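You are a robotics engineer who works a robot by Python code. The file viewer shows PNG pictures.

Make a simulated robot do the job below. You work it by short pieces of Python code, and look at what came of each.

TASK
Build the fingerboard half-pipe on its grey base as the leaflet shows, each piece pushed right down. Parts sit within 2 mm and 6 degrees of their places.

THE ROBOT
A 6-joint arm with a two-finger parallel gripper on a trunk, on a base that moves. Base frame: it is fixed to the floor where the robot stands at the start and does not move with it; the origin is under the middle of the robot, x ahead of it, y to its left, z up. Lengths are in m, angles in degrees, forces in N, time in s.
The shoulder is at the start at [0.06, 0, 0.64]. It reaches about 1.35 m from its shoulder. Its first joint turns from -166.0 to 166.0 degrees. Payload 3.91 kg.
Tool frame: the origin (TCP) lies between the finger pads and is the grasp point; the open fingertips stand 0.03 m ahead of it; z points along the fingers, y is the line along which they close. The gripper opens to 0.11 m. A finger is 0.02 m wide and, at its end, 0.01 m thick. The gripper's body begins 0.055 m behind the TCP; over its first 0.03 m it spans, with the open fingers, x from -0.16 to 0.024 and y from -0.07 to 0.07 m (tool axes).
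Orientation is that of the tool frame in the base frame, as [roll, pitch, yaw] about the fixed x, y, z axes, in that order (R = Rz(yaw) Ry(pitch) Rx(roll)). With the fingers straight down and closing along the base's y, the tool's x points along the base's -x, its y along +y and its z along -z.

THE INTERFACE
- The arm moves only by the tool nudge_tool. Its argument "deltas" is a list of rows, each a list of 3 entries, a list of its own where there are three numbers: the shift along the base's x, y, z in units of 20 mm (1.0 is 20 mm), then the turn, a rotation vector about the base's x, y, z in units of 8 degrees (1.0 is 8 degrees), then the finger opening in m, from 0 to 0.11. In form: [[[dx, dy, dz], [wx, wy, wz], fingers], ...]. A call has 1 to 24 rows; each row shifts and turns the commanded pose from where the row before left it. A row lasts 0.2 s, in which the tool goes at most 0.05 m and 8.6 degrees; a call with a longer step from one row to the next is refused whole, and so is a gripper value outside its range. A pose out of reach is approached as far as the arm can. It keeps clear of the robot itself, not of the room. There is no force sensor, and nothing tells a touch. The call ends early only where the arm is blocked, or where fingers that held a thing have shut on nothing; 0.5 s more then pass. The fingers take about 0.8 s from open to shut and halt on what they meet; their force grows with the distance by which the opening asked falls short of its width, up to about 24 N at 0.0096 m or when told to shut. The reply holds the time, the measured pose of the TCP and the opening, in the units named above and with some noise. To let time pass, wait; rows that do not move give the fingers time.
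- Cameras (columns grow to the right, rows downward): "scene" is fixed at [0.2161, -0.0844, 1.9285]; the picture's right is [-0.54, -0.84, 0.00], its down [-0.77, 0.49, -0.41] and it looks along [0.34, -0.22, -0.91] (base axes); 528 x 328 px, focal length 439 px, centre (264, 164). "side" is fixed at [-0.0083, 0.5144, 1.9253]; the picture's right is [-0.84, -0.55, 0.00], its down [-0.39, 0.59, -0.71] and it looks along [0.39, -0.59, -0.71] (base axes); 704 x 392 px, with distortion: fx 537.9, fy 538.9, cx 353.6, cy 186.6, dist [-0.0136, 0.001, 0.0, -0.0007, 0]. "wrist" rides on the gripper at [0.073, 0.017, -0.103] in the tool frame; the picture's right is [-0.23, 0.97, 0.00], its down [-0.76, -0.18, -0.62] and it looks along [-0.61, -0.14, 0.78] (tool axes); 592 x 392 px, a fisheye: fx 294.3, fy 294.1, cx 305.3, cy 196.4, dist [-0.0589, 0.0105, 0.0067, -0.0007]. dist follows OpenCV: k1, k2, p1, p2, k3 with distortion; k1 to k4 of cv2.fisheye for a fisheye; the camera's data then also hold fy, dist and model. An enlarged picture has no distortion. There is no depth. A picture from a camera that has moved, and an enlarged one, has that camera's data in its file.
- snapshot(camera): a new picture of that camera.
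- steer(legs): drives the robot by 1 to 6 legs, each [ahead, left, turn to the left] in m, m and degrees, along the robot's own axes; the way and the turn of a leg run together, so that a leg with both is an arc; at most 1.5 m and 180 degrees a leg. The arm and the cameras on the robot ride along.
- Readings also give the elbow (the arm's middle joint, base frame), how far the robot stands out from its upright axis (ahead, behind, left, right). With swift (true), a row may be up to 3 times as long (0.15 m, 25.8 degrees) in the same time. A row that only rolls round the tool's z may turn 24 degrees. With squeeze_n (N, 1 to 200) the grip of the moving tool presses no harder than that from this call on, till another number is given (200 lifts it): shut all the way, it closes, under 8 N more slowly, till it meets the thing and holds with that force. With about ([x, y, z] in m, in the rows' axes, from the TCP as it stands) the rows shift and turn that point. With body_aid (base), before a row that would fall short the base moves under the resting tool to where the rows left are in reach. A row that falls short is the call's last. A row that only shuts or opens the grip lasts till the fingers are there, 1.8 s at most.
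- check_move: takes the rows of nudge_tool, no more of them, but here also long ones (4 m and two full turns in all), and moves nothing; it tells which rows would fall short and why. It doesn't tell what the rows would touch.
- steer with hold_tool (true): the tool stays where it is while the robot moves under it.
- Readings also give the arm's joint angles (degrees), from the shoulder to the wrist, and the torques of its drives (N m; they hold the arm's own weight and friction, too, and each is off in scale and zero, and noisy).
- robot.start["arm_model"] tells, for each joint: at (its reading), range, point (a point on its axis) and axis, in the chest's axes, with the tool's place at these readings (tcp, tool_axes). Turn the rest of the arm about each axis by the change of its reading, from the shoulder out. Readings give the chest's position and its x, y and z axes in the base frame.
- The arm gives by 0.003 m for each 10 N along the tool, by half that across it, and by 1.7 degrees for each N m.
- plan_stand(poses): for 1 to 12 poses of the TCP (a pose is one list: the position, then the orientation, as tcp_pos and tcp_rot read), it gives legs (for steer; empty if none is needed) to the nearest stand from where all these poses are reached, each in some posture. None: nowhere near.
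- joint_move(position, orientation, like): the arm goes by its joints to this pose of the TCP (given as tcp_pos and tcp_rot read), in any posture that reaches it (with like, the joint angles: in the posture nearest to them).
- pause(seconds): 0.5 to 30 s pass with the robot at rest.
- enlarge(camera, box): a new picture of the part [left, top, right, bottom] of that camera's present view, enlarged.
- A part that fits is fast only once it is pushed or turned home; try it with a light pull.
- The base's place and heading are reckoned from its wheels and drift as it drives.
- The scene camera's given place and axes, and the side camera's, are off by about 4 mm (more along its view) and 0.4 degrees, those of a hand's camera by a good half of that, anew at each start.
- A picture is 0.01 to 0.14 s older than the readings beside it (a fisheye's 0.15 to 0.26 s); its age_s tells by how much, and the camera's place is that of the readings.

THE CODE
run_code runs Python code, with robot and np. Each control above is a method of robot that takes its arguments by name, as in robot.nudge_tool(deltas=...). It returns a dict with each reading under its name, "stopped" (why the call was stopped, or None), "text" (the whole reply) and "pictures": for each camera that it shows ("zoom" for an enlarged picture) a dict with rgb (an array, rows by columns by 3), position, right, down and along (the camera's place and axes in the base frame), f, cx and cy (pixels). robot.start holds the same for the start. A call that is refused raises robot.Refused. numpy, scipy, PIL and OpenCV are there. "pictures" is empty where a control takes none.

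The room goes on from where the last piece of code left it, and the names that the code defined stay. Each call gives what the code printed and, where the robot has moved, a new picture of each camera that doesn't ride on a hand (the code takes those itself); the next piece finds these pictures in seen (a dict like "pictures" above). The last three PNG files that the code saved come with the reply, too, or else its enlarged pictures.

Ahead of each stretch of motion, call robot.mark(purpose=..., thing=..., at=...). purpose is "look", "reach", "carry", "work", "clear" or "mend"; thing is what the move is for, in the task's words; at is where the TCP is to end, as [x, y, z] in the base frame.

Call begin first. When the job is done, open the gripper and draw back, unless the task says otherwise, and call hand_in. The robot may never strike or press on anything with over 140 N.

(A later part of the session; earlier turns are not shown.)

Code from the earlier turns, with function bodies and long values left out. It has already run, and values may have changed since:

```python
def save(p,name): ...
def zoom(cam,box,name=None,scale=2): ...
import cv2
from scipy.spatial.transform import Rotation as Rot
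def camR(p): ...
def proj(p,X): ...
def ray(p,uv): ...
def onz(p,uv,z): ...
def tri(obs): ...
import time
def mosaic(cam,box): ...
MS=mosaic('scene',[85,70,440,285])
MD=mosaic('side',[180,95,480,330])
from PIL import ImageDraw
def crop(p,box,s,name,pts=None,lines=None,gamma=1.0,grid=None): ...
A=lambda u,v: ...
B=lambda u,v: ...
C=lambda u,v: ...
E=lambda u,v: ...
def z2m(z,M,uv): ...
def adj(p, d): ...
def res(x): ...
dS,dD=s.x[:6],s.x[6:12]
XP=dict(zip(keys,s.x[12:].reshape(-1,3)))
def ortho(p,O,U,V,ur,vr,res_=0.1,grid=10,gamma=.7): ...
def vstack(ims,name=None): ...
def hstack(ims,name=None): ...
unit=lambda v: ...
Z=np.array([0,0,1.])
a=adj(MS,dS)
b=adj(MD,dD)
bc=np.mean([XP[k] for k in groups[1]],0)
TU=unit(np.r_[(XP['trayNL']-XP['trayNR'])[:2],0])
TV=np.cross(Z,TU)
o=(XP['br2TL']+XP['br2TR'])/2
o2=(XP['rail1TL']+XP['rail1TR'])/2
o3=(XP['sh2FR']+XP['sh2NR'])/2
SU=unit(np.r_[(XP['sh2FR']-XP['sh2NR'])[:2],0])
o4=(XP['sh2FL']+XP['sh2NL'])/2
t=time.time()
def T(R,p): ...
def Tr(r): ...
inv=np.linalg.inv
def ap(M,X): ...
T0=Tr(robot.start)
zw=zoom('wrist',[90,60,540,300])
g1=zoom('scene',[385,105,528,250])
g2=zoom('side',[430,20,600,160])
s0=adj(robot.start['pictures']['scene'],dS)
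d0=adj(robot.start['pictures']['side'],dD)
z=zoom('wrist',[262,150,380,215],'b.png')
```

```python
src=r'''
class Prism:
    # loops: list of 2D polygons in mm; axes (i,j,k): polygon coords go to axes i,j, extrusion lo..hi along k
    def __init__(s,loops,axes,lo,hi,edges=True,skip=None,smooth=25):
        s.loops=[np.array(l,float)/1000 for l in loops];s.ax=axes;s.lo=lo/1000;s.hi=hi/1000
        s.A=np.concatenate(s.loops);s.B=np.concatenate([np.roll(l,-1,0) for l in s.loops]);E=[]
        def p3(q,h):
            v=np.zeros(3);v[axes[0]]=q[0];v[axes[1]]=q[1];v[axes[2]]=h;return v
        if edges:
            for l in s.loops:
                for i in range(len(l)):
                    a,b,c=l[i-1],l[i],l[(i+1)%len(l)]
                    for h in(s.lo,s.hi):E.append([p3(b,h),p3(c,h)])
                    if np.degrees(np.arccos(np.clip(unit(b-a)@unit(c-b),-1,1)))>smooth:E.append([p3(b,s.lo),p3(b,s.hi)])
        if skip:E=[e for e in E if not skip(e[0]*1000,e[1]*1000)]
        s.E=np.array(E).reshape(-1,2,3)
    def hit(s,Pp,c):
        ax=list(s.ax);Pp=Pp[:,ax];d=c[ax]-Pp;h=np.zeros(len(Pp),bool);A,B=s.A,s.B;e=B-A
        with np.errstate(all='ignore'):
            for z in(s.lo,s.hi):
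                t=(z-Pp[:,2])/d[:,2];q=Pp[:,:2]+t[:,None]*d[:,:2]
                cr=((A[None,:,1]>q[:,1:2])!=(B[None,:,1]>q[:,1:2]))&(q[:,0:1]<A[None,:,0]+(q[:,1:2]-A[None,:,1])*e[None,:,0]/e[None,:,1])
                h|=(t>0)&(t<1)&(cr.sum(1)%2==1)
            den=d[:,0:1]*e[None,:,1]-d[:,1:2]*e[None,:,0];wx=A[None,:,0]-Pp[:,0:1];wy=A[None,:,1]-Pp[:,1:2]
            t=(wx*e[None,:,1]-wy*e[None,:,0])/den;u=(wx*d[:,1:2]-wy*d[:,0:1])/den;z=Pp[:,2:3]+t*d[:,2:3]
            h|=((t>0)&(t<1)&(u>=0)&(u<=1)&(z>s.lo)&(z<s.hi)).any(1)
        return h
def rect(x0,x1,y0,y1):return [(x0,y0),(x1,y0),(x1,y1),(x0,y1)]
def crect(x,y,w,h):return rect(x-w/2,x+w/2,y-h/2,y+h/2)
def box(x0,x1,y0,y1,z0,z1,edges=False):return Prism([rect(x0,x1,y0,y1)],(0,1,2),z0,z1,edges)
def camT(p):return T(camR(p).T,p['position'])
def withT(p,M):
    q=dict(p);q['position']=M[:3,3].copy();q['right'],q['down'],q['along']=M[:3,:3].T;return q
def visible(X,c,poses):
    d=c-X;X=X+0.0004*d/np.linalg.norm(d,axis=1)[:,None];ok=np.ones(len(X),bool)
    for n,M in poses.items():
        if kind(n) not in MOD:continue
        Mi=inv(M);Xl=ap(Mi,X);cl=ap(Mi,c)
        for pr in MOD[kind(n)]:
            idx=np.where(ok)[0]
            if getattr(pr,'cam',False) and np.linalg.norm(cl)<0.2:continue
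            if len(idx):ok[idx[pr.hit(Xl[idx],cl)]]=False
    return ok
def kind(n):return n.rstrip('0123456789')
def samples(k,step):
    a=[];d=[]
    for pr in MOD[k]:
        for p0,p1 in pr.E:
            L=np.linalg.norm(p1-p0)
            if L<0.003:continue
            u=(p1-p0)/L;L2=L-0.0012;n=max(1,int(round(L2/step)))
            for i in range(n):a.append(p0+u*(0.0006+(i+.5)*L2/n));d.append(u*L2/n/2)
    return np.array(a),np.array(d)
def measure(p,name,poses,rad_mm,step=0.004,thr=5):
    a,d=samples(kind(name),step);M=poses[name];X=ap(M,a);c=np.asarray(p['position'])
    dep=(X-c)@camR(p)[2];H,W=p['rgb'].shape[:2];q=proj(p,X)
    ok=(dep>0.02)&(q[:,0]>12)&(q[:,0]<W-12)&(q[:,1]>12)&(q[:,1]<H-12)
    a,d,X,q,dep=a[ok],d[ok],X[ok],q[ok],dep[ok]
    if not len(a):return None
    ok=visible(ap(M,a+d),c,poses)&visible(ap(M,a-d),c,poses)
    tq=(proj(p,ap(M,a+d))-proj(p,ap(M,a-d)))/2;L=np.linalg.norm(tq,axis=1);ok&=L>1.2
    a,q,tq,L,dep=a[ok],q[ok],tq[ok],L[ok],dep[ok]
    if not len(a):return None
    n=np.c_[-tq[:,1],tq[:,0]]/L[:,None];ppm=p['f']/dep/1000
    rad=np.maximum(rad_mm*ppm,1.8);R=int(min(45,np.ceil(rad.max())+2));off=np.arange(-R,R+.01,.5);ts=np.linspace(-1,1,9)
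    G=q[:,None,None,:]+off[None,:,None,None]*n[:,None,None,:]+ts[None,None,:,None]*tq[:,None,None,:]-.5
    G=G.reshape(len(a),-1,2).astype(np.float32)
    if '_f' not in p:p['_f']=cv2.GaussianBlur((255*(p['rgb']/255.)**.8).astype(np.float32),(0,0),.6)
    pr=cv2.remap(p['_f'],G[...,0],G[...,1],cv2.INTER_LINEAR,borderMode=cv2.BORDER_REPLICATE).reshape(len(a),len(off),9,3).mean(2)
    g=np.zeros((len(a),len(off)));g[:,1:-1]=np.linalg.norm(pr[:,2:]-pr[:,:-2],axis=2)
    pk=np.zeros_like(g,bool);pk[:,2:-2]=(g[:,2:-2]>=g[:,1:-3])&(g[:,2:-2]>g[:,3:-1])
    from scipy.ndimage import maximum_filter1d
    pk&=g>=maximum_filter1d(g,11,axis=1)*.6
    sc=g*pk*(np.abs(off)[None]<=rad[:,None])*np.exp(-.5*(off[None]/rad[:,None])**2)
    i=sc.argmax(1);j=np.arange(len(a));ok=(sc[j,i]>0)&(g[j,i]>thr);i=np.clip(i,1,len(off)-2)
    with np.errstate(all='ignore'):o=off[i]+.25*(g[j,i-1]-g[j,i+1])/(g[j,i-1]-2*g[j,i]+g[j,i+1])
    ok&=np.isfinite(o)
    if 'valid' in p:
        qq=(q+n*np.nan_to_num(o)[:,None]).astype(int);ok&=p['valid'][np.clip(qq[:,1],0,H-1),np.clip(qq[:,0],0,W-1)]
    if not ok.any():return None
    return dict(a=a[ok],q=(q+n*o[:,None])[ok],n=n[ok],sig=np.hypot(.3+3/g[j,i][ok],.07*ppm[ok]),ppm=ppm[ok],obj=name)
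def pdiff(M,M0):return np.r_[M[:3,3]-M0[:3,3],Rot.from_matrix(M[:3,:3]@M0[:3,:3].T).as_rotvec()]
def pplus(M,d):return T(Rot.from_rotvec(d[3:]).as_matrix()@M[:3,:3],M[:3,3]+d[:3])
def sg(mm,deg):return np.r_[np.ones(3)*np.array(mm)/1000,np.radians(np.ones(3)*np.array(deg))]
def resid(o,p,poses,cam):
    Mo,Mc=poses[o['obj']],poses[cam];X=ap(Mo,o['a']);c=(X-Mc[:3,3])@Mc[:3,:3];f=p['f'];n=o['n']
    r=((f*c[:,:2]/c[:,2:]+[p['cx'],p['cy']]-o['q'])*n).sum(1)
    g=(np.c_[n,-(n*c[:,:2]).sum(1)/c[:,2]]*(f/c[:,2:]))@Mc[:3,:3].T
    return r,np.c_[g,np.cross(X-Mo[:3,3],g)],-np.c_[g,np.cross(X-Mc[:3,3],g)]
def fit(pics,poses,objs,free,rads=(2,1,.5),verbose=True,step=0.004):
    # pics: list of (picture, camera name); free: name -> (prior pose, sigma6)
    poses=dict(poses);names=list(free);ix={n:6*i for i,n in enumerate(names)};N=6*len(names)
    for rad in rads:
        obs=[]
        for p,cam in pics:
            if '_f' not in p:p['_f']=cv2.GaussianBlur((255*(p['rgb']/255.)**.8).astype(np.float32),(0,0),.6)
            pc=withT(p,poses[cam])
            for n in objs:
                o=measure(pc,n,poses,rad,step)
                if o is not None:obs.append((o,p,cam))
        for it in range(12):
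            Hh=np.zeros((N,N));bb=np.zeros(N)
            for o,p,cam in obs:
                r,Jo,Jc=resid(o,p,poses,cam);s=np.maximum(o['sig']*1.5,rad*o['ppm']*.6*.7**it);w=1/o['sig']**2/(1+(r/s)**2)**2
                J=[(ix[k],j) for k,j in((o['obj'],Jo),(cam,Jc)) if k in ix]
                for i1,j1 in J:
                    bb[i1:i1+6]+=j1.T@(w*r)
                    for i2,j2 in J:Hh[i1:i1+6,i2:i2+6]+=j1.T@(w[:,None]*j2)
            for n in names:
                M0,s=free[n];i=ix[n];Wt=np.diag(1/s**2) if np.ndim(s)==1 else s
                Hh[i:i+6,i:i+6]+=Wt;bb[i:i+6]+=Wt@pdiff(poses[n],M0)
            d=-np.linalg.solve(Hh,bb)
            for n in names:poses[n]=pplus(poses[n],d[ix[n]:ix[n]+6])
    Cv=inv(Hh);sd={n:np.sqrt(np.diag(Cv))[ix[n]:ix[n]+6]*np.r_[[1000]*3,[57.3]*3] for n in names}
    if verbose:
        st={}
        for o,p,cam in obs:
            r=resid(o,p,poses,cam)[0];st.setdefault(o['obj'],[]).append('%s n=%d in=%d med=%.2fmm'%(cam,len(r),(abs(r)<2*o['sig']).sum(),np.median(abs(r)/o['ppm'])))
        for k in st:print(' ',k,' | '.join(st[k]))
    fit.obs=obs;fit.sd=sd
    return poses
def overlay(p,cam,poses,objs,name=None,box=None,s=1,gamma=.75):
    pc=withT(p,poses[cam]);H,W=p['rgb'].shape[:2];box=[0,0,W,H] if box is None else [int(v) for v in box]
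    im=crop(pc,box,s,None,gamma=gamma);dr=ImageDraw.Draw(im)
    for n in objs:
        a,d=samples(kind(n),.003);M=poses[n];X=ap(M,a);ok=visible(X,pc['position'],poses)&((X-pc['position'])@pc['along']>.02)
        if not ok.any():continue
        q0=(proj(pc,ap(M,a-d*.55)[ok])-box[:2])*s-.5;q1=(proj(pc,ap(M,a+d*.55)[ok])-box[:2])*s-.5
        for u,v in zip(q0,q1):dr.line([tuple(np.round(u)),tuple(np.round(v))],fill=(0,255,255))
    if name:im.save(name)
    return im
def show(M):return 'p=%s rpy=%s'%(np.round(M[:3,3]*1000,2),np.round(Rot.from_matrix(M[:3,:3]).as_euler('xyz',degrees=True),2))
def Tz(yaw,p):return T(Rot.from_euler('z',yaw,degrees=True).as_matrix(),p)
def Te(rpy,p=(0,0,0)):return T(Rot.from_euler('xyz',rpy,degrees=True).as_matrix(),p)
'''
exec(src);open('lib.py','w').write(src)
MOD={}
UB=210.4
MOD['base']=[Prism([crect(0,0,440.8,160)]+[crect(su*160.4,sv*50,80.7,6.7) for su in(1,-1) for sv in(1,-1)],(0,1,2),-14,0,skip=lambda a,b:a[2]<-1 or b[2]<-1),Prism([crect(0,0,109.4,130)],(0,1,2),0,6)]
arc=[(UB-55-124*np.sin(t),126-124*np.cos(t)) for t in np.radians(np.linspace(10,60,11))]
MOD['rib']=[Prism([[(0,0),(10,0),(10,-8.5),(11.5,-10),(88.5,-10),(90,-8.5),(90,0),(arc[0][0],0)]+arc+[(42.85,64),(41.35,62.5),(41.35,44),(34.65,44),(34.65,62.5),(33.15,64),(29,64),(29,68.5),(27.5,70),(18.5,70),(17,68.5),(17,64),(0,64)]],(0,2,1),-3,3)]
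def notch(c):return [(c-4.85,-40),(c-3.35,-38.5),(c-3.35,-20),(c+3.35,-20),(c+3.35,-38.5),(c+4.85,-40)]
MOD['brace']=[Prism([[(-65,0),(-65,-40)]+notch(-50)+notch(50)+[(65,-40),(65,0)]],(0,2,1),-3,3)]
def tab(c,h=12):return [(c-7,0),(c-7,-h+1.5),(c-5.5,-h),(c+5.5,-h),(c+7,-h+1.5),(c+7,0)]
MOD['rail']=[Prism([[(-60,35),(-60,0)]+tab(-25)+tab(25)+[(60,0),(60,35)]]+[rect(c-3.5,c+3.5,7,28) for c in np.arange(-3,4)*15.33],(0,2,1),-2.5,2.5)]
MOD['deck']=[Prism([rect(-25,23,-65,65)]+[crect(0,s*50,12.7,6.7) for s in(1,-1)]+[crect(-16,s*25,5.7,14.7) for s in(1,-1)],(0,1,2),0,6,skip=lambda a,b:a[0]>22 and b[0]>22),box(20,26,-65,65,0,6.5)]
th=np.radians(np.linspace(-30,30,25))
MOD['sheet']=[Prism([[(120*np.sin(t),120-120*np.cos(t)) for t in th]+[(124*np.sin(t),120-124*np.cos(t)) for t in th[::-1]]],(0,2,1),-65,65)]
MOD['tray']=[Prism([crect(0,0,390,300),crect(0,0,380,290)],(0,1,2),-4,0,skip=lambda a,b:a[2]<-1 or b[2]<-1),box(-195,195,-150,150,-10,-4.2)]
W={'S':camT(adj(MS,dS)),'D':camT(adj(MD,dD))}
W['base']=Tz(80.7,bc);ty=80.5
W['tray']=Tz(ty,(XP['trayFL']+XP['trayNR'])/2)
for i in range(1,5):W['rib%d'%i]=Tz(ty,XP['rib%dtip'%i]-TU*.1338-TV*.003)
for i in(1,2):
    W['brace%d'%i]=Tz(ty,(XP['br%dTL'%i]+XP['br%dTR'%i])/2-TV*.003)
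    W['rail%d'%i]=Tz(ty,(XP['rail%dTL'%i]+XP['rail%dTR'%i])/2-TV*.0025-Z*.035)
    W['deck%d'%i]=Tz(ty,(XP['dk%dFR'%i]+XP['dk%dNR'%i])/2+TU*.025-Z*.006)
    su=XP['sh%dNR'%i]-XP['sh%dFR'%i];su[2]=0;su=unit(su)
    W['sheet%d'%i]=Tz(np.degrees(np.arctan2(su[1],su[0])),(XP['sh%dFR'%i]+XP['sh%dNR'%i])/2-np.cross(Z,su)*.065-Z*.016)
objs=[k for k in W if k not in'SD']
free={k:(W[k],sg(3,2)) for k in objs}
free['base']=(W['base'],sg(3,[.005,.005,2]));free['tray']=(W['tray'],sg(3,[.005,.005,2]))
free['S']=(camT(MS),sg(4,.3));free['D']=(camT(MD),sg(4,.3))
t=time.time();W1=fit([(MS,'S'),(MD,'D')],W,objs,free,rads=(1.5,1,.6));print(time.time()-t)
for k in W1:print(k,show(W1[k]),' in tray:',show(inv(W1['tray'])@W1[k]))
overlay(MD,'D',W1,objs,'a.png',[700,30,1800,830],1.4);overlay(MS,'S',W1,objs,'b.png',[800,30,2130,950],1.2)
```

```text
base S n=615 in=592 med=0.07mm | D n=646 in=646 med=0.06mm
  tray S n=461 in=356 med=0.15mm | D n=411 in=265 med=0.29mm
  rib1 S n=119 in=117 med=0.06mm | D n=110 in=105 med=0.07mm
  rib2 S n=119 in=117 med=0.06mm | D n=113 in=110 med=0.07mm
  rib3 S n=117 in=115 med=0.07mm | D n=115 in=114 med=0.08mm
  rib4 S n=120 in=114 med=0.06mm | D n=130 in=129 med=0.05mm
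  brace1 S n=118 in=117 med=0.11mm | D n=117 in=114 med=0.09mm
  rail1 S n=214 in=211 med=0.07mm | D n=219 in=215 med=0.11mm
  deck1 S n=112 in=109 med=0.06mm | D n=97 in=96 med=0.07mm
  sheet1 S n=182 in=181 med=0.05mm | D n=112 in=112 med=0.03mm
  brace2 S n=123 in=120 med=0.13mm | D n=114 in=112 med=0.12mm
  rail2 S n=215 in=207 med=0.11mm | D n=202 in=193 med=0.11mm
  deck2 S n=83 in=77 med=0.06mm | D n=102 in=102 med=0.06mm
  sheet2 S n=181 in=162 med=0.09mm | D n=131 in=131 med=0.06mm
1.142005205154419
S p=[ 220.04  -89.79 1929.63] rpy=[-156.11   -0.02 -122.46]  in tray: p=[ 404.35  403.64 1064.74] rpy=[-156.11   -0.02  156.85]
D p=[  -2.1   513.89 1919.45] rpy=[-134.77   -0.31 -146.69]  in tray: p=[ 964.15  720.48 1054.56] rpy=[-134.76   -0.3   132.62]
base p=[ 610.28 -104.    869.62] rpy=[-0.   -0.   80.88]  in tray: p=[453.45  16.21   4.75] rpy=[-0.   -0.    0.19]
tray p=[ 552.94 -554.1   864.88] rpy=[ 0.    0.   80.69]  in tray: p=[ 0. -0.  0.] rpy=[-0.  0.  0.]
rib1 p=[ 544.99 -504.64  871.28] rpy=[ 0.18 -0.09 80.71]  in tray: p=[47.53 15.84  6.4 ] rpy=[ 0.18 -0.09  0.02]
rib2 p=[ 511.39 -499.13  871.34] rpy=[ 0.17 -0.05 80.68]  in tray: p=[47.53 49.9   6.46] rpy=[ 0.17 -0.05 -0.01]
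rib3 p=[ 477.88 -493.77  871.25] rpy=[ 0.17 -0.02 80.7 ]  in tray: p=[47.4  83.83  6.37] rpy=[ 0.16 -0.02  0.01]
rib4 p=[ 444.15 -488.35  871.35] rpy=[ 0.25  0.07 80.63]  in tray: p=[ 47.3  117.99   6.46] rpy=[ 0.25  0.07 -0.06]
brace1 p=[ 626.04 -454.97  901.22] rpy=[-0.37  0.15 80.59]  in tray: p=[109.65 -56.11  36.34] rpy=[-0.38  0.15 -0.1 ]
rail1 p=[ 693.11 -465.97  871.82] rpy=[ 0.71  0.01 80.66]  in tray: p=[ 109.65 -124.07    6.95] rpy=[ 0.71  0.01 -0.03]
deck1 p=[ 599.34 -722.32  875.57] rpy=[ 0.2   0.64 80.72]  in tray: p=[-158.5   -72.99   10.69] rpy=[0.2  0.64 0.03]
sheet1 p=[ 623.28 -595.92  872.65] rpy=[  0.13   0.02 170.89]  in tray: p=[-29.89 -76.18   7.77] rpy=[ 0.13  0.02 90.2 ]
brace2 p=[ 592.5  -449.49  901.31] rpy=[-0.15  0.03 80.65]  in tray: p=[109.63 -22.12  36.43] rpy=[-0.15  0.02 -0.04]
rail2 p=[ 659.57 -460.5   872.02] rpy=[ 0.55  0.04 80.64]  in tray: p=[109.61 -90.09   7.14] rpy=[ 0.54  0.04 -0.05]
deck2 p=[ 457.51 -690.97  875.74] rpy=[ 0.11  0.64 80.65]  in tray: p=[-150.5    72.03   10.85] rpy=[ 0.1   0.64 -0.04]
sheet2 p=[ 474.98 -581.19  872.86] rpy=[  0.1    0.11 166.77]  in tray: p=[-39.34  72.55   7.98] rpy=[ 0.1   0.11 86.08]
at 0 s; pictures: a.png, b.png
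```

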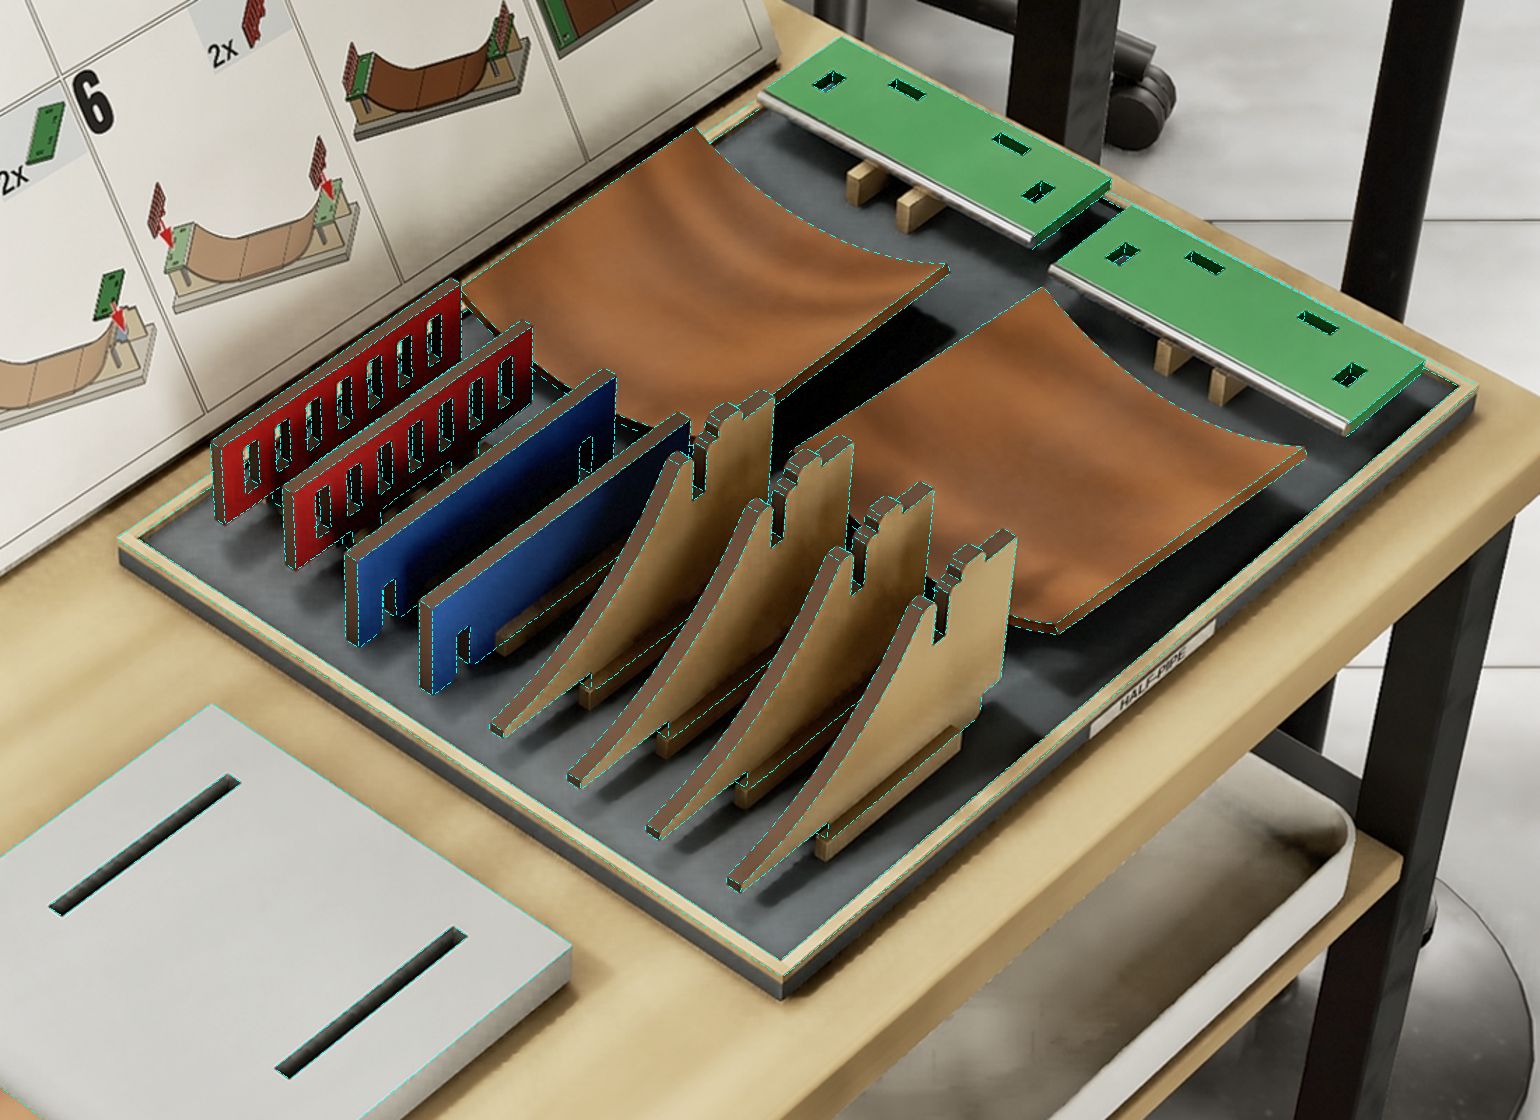

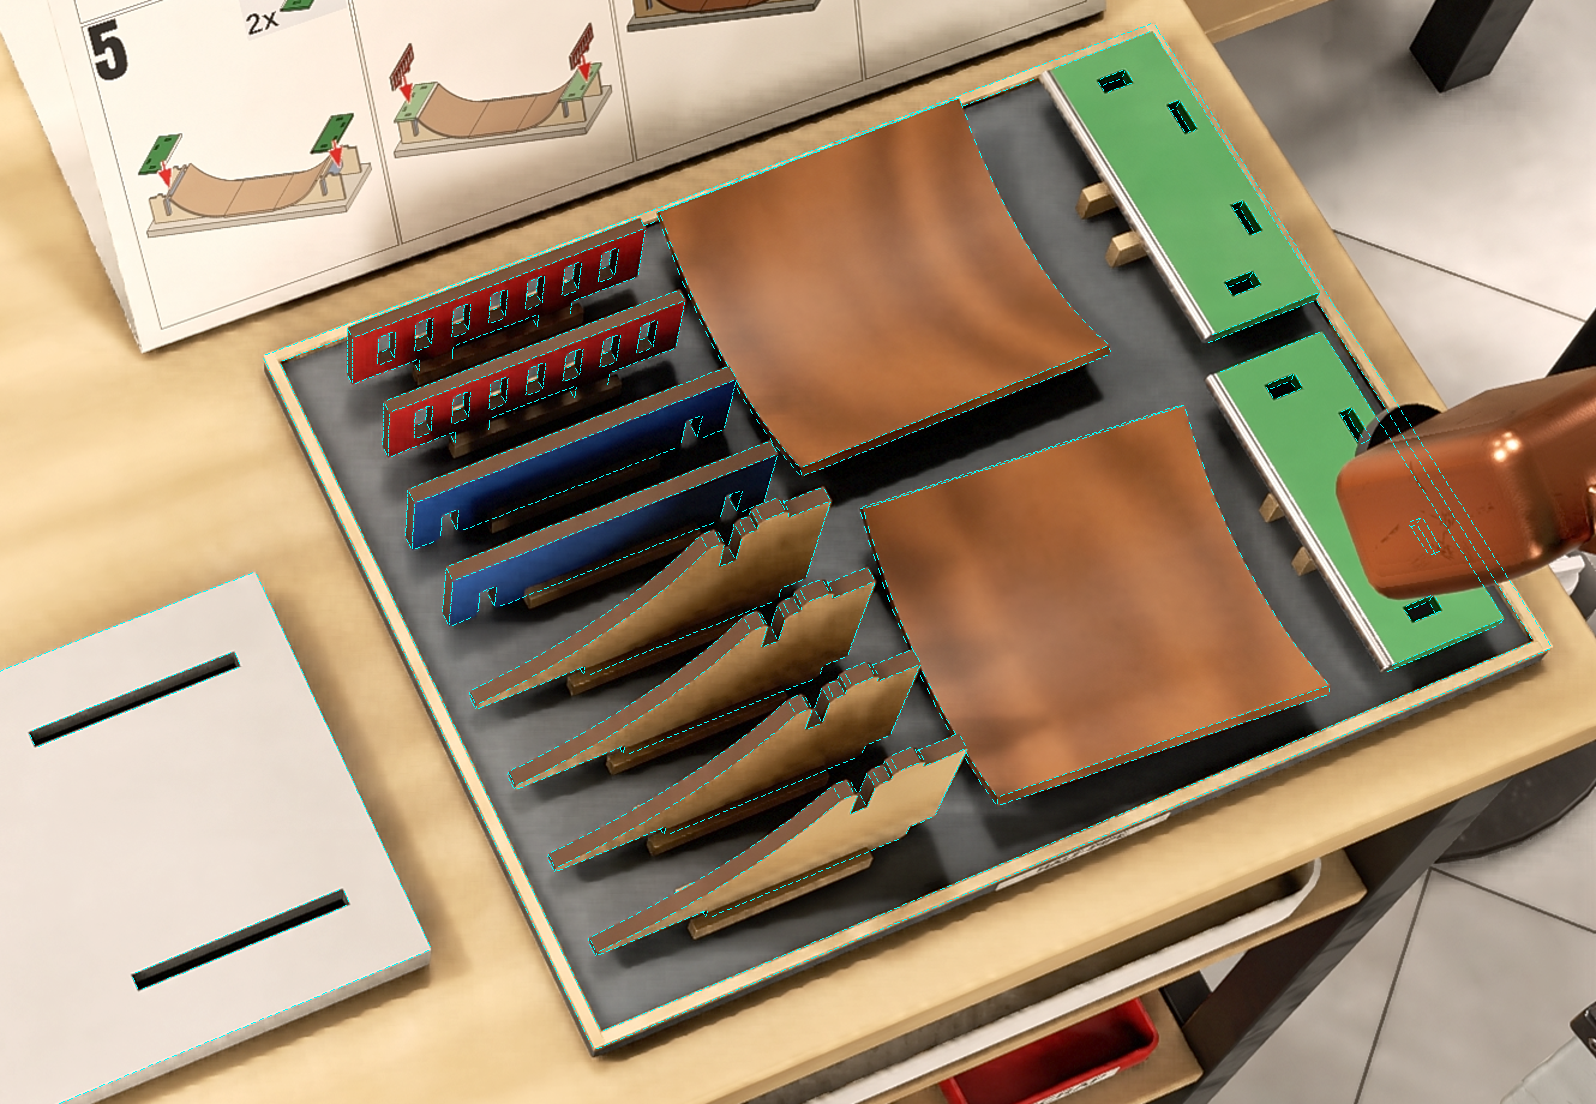

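```python
def faces(poses,k,obs=None,prior=.5,minn=8):
    obs=[x for x in (obs or fit.obs) if kind(x[0]['obj'])==k];names=sorted({o['obj'] for o,_,_ in obs})
    V=np.concatenate([pr.E.reshape(-1,3) for pr in MOD[k]]);F=[(ax,v) for ax in range(3) for v in np.unique(np.round(V[:,ax],6))]
    rows=[];rs=[];ss=[]
    for o,p,cam in obs:
        r,Jo,_=resid(o,p,poses,cam);J=np.zeros((len(r),6*len(names)+len(F)));i=names.index(o['obj']);J[:,6*i:6*i+6]=Jo
        gl=Jo[:,:3]@poses[o['obj']][:3,:3]
        for j,(ax,v) in enumerate(F):J[:,6*len(names)+j]=gl[:,ax]*(abs(o['a'][:,ax]-v)<2e-6)
        rows.append(J);rs.append(r);ss.append(o['sig'])
    J=np.concatenate(rows);r=np.concatenate(rs);s=np.concatenate(ss);x=np.zeros(J.shape[1])
    Pr=np.diag(np.r_[np.tile(1/sg(3,2)**2,len(names)),np.ones(len(F))/(prior/1000)**2])
    for it in range(15):
        w=1/s**2/(1+((r+J@x)/s/(1.5+4*.6**it))**2)**2;Hh=J.T@(w[:,None]*J)+Pr;x=-np.linalg.solve(Hh,J.T@(w*r))
    n=(J[:,6*len(names):]!=0).sum(0)
    print(k,'; '.join('%s=%.2f:%+.2f(%d)'%('xyz'[ax],v*1000,x[6*len(names)+j]*1000,n[j]) for j,(ax,v) in enumerate(F) if n[j]>=minn))
W1=fit([(MS,'S'),(MD,'D')],W1,objs,free,rads=(1.2,),verbose=False)
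for k in('base','tray','rib','brace','rail','deck','sheet'):faces(W1,k)
```

```text
base x=-220.40:+0.12(80); x=-54.70:-0.12(66); x=54.70:+0.01(99); x=220.40:-0.06(80); y=-80.00:-0.02(220); y=-65.00:-0.18(55); y=-53.35:+0.02(80); y=-46.65:-0.25(80); y=46.65:+0.19(80); y=53.35:-0.06(80); y=65.00:+0.13(111); y=80.00:+0.17(220); z=0.00:-0.05(1021); z=6.00:+0.05(236)
tray x=-195.00:-0.26(95); x=-190.00:-0.07(24); x=190.00:+0.39(144); x=195.00:-0.07(150); y=-150.00:+0.10(108); y=-145.00:+0.30(30); y=145.00:+0.03(190); y=150.00:-0.44(192); z=0.00:-0.01(933)
rib x=0.00:-0.25(124); x=10.00:-0.31(10); x=17.00:-0.09(13); x=18.50:+0.40(8); x=29.00:+0.04(31); x=34.65:+0.02(63); x=41.35:-0.14(40); x=42.85:-0.07(8); x=133.87:-0.37(26); y=-3.00:-0.04(248); y=3.00:+0.02(629); z=-10.00:-0.12(82); z=0.00:-0.31(106); z=3.88:-0.37(8); z=44.00:+0.10(11); z=62.50:-0.40(16); z=64.00:+0.09(115); z=68.50:-0.53(13); z=70.00:+0.13(40)
brace x=-65.00:+0.08(34); x=-53.35:-0.15(11); x=-46.65:+0.22(11); x=46.65:-0.17(24); x=53.35:+0.11(16); x=65.00:-0.09(88); y=-3.00:-0.17(172); y=3.00:+0.16(294); z=-40.00:-0.02(42); z=0.00:-0.32(264)
rail x=-60.00:+0.12(36); x=-49.49:+0.05(34); x=-42.49:+0.07(20); x=-34.16:+0.01(34); x=-27.16:+0.04(20); x=-18.83:+0.02(34); x=-11.83:-0.01(20); x=-3.50:+0.00(32); x=3.50:-0.04(20); x=11.83:-0.00(32); x=18.83:-0.04(20); x=27.16:-0.04(33); x=34.16:-0.05(20); x=42.49:-0.08(32); x=49.49:-0.12(20); x=60.00:-0.09(72); y=-2.50:-0.10(216); y=2.50:+0.08(604); z=0.00:-0.66(80); z=7.00:+0.16(56); z=28.00:+0.20(28); z=35.00:+0.31(248)
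deck x=-25.00:-0.23(114); x=-18.85:+0.08(30); x=-13.15:+0.04(21); x=-6.35:+0.09(12); x=6.35:+0.03(8); y=-65.00:-0.05(44); y=-53.35:-0.22(20); y=-46.65:+0.11(12); y=46.65:-0.12(18); y=53.35:+0.02(12); y=65.00:-0.04(99); z=0.00:+0.08(63); z=6.00:-0.07(322)
sheet x=-62.00:-0.14(64); x=-60.00:-0.47(121); x=60.00:-0.06(120); x=62.00:+0.08(120); y=-65.00:-0.01(98); y=65.00:+0.01(102); z=12.61:-0.24(184); z=16.08:-0.36(241)
at 0 s; pictures: none, as the robot has not moved
```

```python
MOD['base']=[Prism([crect(0,0,440.7,160.1)]+[crect(su*160.4,sv*50,80.5,6.5) for su in(1,-1) for sv in(1,-1)],(0,1,2),-14,0,skip=lambda a,b:a[2]<-1 or b[2]<-1),Prism([crect(0,0,109.5,130.1)],(0,1,2),0,6)]
MOD['rail']=[Prism([[(-60,36),(-60,0)]+tab(-25,10)+tab(25,10)+[(60,0),(60,36)]]+[rect(c-3.5,c+3.5,8,29) for c in np.arange(-3,4)*15.33],(0,2,1),-2.5,2.5)]
MOD['tray']=[Prism([crect(0,0,390,300),crect(0,0,380,290)],(0,1,2),-4,0,edges=False),box(-195,195,-150,150,-10,-4.2)]+[box(72,142,v+s*3.2+min(0,s*5),v+s*3.2+max(0,s*5),-4,5) for v in(-124,-90,-56,-22,16,50,84,118) for s in(1,-1)]
objs=[k for k in W if k not in('S','D','tray')]
for k in objs:
    if k!='base':free[k]=(Tz(Rot.from_matrix(W1[k][:3,:3]).as_euler('xyz',degrees=True)[2],W1[k][:3,3]),sg(3,[.3,.05,2]))
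free['tray']=(W1['tray'],sg(.01,.01))
W=fit([(MS,'S'),(MD,'D')],W1,objs,free,rads=(1,.6,.5))
for k in W:print(k,show(W[k]))
W_start=dict(W)
src2=r'''
def sethand(w):
    h=w*500
    MOD['hand']=[box(-10.5,10.5,h,h+10.5,-3,31),box(-10.5,10.5,-h-10.5,-h,-3,31),box(-11,11,h,h+15,-56,5),box(-11,11,-h-15,-h,-56,5),box(-15,15,h,h+17,-60,-44),box(-15,15,-h-17,-h,-60,-44),box(-26,25.5,-57,57,-150,-53.5),box(-162,-100,-40,50,-135,-62),box(-110,0,-20,20,-150,-115),box(-48,48,-50,50,-260,-135),box(50,105,-10,45,-135,-90)]
    MOD['hand'][-1].cam=True
LOG=[]
def rows_for(keys,start,w0,win=2.0):
    # keys: (pose, width or None, mm per row[, deg per row]); corners are blended
    ts=[0];Ps=[start];ws=[w0]
    for k in keys:
        M,w,v=k[:3];dv=k[3] if len(k)>3 else 8.3;d=pdiff(M,Ps[-1])
        ts.append(ts[-1]+max(np.linalg.norm(d[:3])*1000/v,np.degrees(np.linalg.norm(d[3:]))/dv,.05));Ps.append(M);ws.append(ws[-1] if w is None else w)
    tot=ts[-1]+win;n=max(1,int(np.ceil(tot-1e-6)));pos=np.array([M[:3,3] for M in Ps])
    from scipy.spatial.transform import Slerp
    sl=Slerp(ts,Rot.from_matrix([M[:3,:3] for M in Ps]));rows=[];prev=start;path=[]
    for i in range(1,n+1):
        tt=np.clip(i*tot/n-np.linspace(0,win,21),0,ts[-1])
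        M=T(sl(tt).mean().as_matrix(),[np.interp(tt,ts,pos[:,j]).mean() for j in range(3)]) if i<n else Ps[-1]
        w=float(np.interp(tt,ts,ws).mean()) if i<n else ws[-1];d=pdiff(M,prev);prev=M;path.append((M,w))
        rows.append([(d[:3]/.02).tolist(),(np.degrees(d[3:])/8).tolist(),float(np.clip(round(w,5),0,.11))])
    return rows,path
class St:pass
def after(r):
    st.r=r;st.M=Tr(r);st.width=r['width'];LOG.append((st.cmd.copy(),{k:v for k,v in r.items() if k!='pictures'}))
    d=pdiff(st.M,st.cmd)
    print('t=%.1f'%r['time_s'],'tcp',r['tcp_pos'],r['tcp_rot'],'w',r['width'],'err mm',np.round(d[:3]*1000,2),'deg',np.round(np.degrees(d[3:]),2),'STOP:'+str(r['stopped']) if r['stopped'] else '')
    print('   j',r['joint angles'],'tq',r['joint torques'])
def go(keys,win=2.0,tail=(),**kw):
    rows,path=rows_for(keys,st.cmd,st.w,win)
    for w in tail:rows.append([[0,0,0],[0,0,0],w]);path.append((path[-1][0],w))
    nc=int(np.ceil(len(rows)/24));cut=kw.pop('cut',None) or int(np.ceil(len(rows)/nc))
    for i in range(0,len(rows),cut):
        r=robot.nudge_tool(deltas=rows[i:i+cut],**kw);st.cmd,st.w=path[min(i+cut,len(rows))-1];after(r)
        if r['stopped']:print(r['text']);raise RuntimeError('stopped')
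    return r
def grip(w,n=1,**kw):
    r=robot.nudge_tool(deltas=[[[0,0,0],[0,0,0],w]]*n,**kw);st.w=w;after(r);return r
def mark(purpose,thing,M):robot.mark(purpose=purpose,thing=thing,at=[round(float(v),4) for v in M[:3,3]])
def up(M,mm):return pplus(M,np.array([0,0,mm/1000,0,0,0]))
def Tl(x=0,y=0,z=0):return T(np.eye(3),np.array([x,y,z])/1000)
'''
exec(src2);open('lib2.py','w').write(src2)
st=St();st.cmd=Te([180,0,180],[0.23,-0.548,1.122]);st.w=0.11;st.M=T0;st.width=.11
HE0=inv(T0)@camT(zw);print(show(HE0),HE0)
# wrist camera at the start against the models
sethand(.11);Wt=dict(W,hand=T0,C=camT(zw))
wp=[zoom('wrist',b_) for b_ in([215,170,300,255],[280,170,365,255],[350,160,440,240],[490,170,590,250])]
for rads in((6,4,3,2,1,.6),):
    Wt=fit([(p,'C') for p in wp],Wt,objs,{'C':(camT(zw),sg(5,.6))},rads=rads)
d=pdiff(Wt['C'],camT(zw));print(d[:3]*1000,np.degrees(d[3:]),fit.sd)
E0=camT(zw)@inv(Wt['C']);print('rib4 by wrist minus fixed',(ap(E0,W['rib4'][:3,3])-W['rib4'][:3,3])*1000)
hstack([overlay(p,'C',Wt,objs) for p in (wp[0],wp[2],wp[3])],'a.png')
```

```text
base S n=615 in=611 med=0.05mm | D n=646 in=646 med=0.04mm
  rib1 S n=115 in=113 med=0.06mm | D n=102 in=100 med=0.06mm
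  rib2 S n=115 in=114 med=0.06mm | D n=104 in=102 med=0.06mm
  rib3 S n=113 in=111 med=0.06mm | D n=103 in=102 med=0.07mm
  rib4 S n=112 in=110 med=0.07mm | D n=112 in=111 med=0.05mm
  brace1 S n=118 in=117 med=0.15mm | D n=117 in=114 med=0.10mm
  rail1 S n=216 in=215 med=0.05mm | D n=225 in=222 med=0.07mm
  deck1 S n=112 in=106 med=0.05mm | D n=93 in=92 med=0.09mm
  sheet1 S n=182 in=181 med=0.06mm | D n=112 in=112 med=0.03mm
  brace2 S n=122 in=118 med=0.13mm | D n=106 in=104 med=0.12mm
  rail2 S n=213 in=206 med=0.09mm | D n=203 in=199 med=0.08mm
  deck2 S n=83 in=73 med=0.05mm | D n=102 in=102 med=0.06mm
  sheet2 S n=180 in=159 med=0.09mm | D n=131 in=131 med=0.06mm
S p=[ 219.17  -88.67 1929.84] rpy=[-156.07   -0.04 -122.46]
D p=[  -3.3   514.13 1919.53] rpy=[-134.75   -0.26 -146.68]
base p=[ 609.91 -103.56  870.15] rpy=[-0.   -0.   80.88]
tray p=[ 552.9  -554.07  864.93] rpy=[ 0.    0.   80.69]
rib1 p=[ 544.74 -504.34  871.7 ] rpy=[ 0.04  0.01 80.72]
rib2 p=[ 511.12 -498.83  871.76] rpy=[ 0.03  0.05 80.69]
rib3 p=[ 477.61 -493.45  871.61] rpy=[ 0.04  0.05 80.71]
rib4 p=[ 443.89 -488.02  871.75] rpy=[ 0.08  0.16 80.63]
brace1 p=[ 625.82 -454.62  901.47] rpy=[-0.04  0.06 80.59]
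rail1 p=[ 693.07 -465.73  871.54] rpy=[-0.06  0.15 80.62]
deck1 p=[ 599.2  -722.41  875.6 ] rpy=[ 0.03  0.2  80.82]
sheet1 p=[ 623.05 -595.7   872.88] rpy=[  0.16   0.07 170.88]
brace2 p=[ 592.21 -449.11  901.59] rpy=[-0.01  0.01 80.62]
rail2 p=[ 659.52 -460.27  871.48] rpy=[-0.03  0.1  80.61]
deck2 p=[ 457.24 -690.96  875.76] rpy=[-0.01  0.23 80.71]
sheet2 p=[ 474.66 -580.91  873.05] rpy=[  0.13   0.12 166.76]
p=[  72.71   16.9  -101.8 ] rpy=[-38.58   0.02 103.09] [[-0.2264 -0.7613 -0.6075  0.0727]
 [ 0.974  -0.1772 -0.1409  0.0169]
 [-0.0004 -0.6237  0.7817 -0.1018]
 [ 0.      0.      0.      1.    ]]
  deck2 C n=81 in=58 med=0.09mm
  sheet2 C n=34 in=34 med=0.09mm | C n=64 in=63 med=0.07mm | C n=25 in=25 med=0.14mm
  rib3 C n=17 in=17 med=0.07mm
  rib4 C n=63 in=61 med=0.05mm
  base C n=197 in=197 med=0.04mm
[ 5.8361 -4.0601 -6.4662] [ 0.1876 -0.3743  0.294 ] {'C': array([0.1213, 0.0591, 0.1263, 0.0076, 0.0226, 0.0039])}
rib4 by wrist minus fixed [-7.8657  1.4899  4.4898]
at 0 s; pictures: a.png
```

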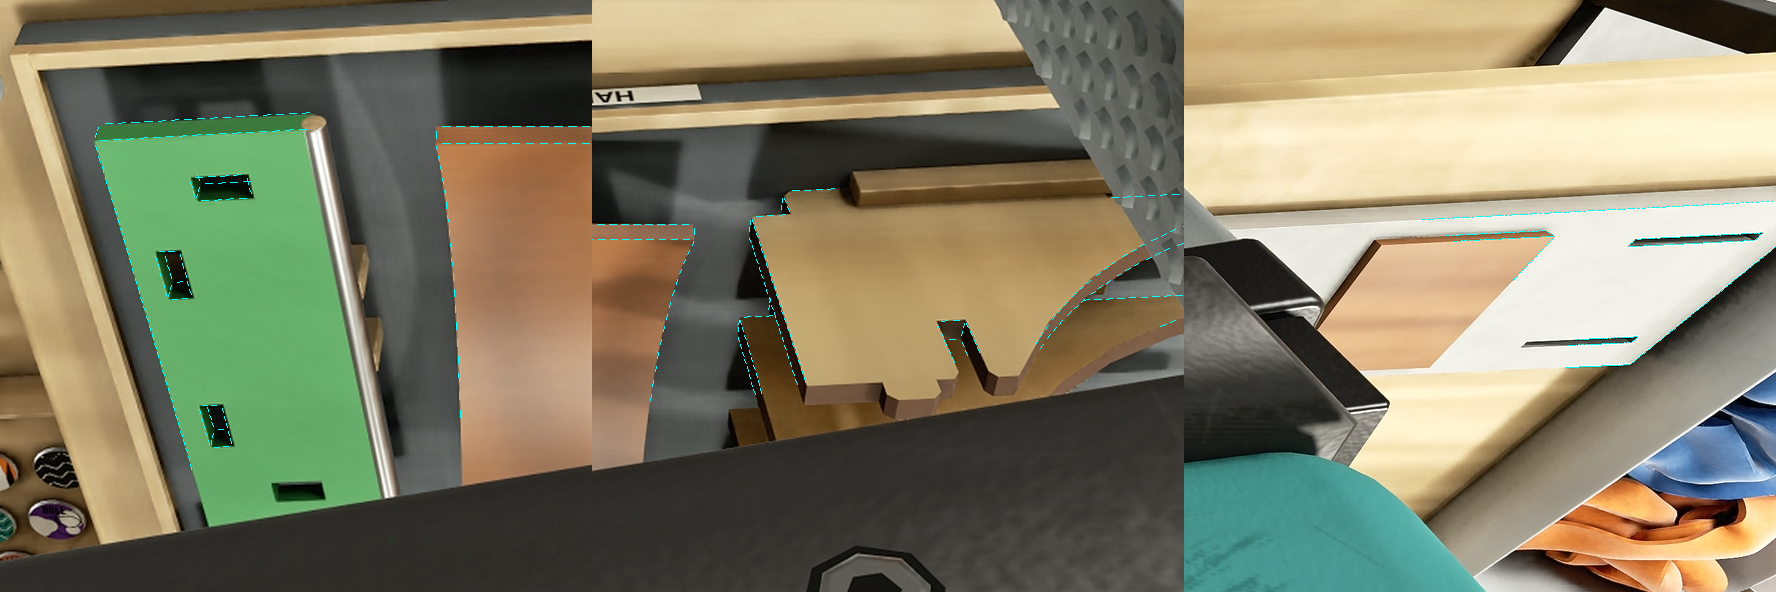

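```python
fL=zoom('wrist',[120,145,225,262]);fR=zoom('wrist',[395,100,510,222]);fB=zoom('wrist',[100,190,530,330])
hstack([crop(fL,[0,0,592,592],1.3,None,gamma=.8),crop(fR,[0,0,592,592],1.3,None,gamma=.8)],'a.png')
hstack([ortho(fL,ap(T0,[0,-.055,0]),T0[:3,0],-T0[:3,2],(-20,25),(-40,50),.1,gamma=.8),ortho(fR,ap(T0,[0,.055,0]),T0[:3,0],-T0[:3,2],(-20,25),(-40,50),.1,gamma=.8)],'b.png')
```

```text
at 0 s; pictures: a.png, b.png
```

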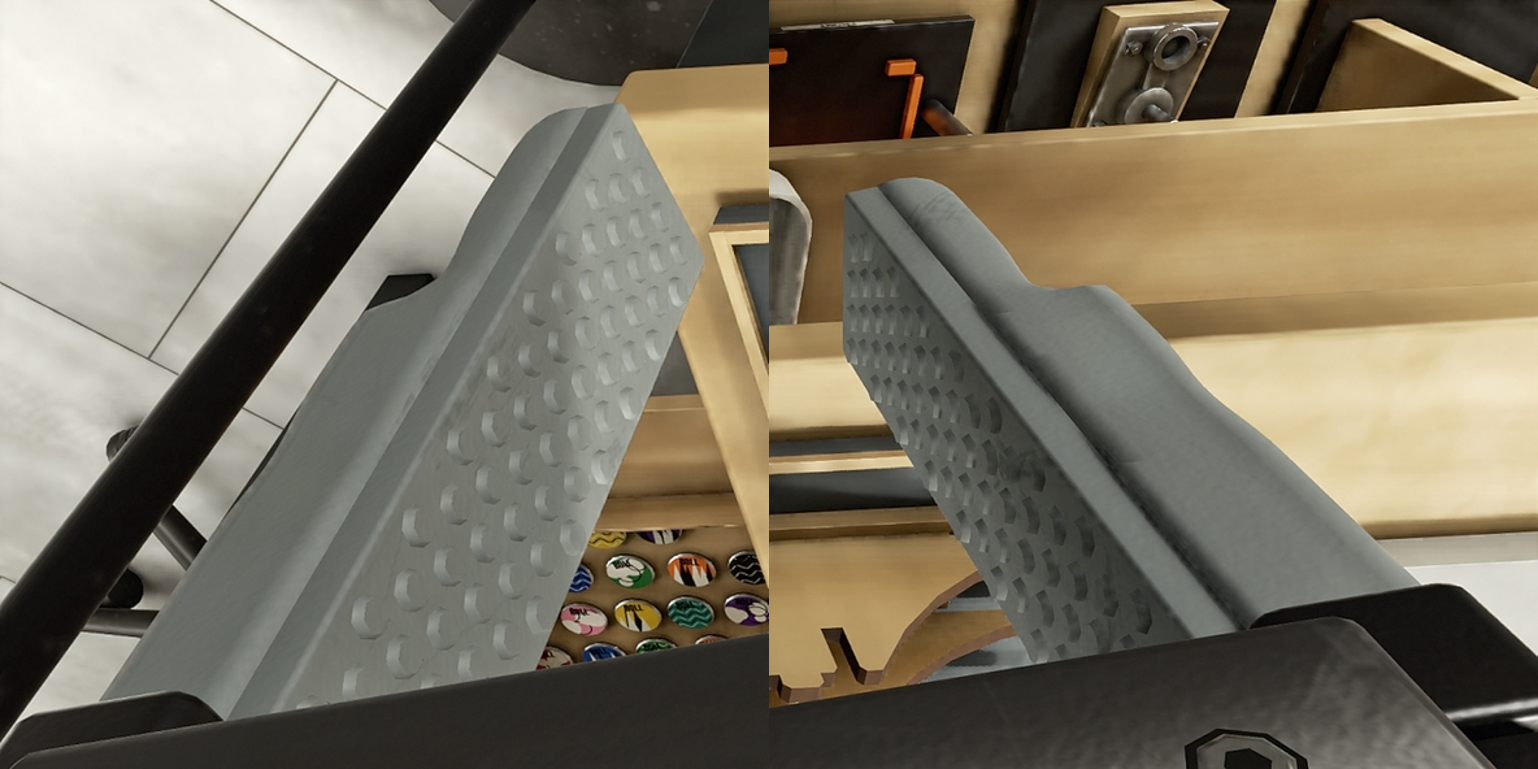

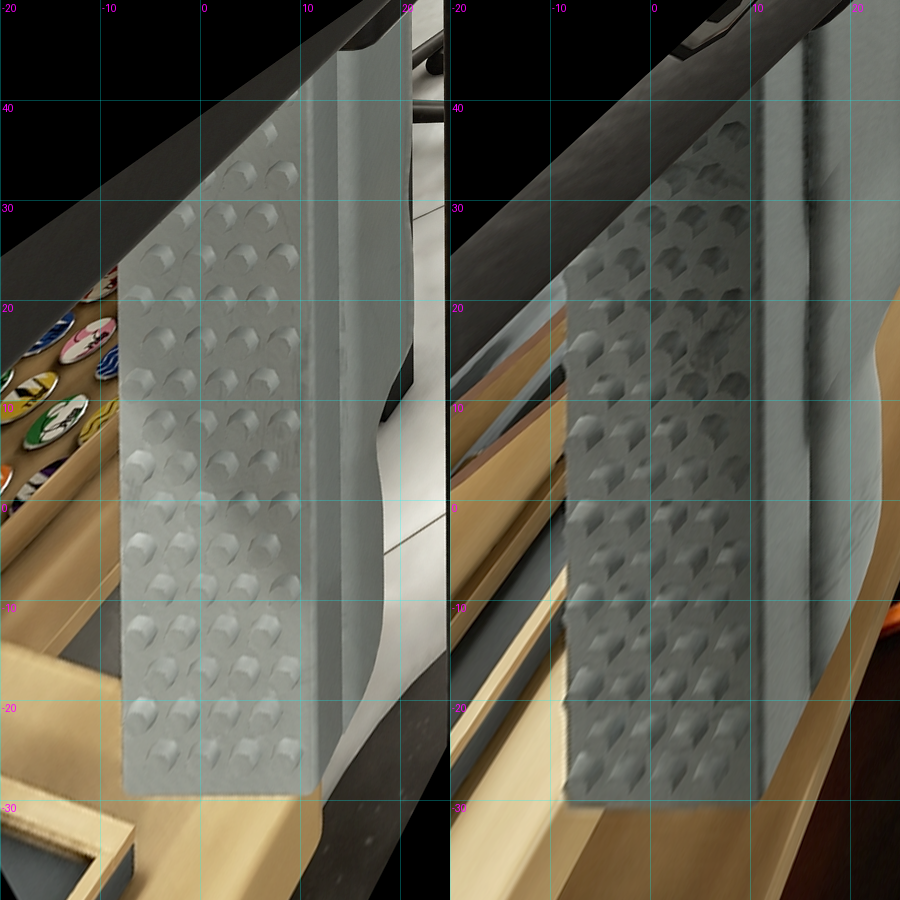

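```python
CAL=[dict(cmd=st.cmd.copy(),M=T0,Cn=camT(zw),C=Wt['C'],j=robot.start['joint angles'])]
RW=T(np.eye(3),[-.005,.001,.003])   # world (fixed cameras) -> robot frame, first guess
G_back=T(Te([180,0,180])[:3,:3],[.048,0,.052])   # tool in the rib frame, wrist camera behind the rib
G_tip=T(Te([180,0,0])[:3,:3],[.048,0,.052])
def level(M):return Tz(np.degrees(np.arctan2(M[1,0],M[0,0])),M[:3,3])
g=RW@level(W['rib4'])@G_back;hov=up(g,66)
keys=[(up(hov,35),.024,45),(hov,.021,25)]
rows,path=rows_for(keys,st.cmd,st.w,3);print(len(rows),robot.check_move(deltas=rows)['text'])
mark('reach','side rib 1',g)
go(keys,win=3)
w=robot.snapshot(camera='wrist')['pictures']['wrist'];crop(w,[0,0,592,392],2,'a.png')
```

```text
15 every row is in reach
t=4.1 tcp [0.4459, -0.4379, 0.9943] [-180.0, -0.1, -99.6] w 0.0225 err mm [-0.8   1.76  1.55] deg [-0.1   0.02 -0.23] 
   j [48.6, -1.3, 0.0, 99.5, 0.0, 81.5, -129.1] tq [-1.69, -26.23, -1.05, -18.74, 0.25, 0.11, 0.08]
at 4 s; pictures: scene, side, a.png
```

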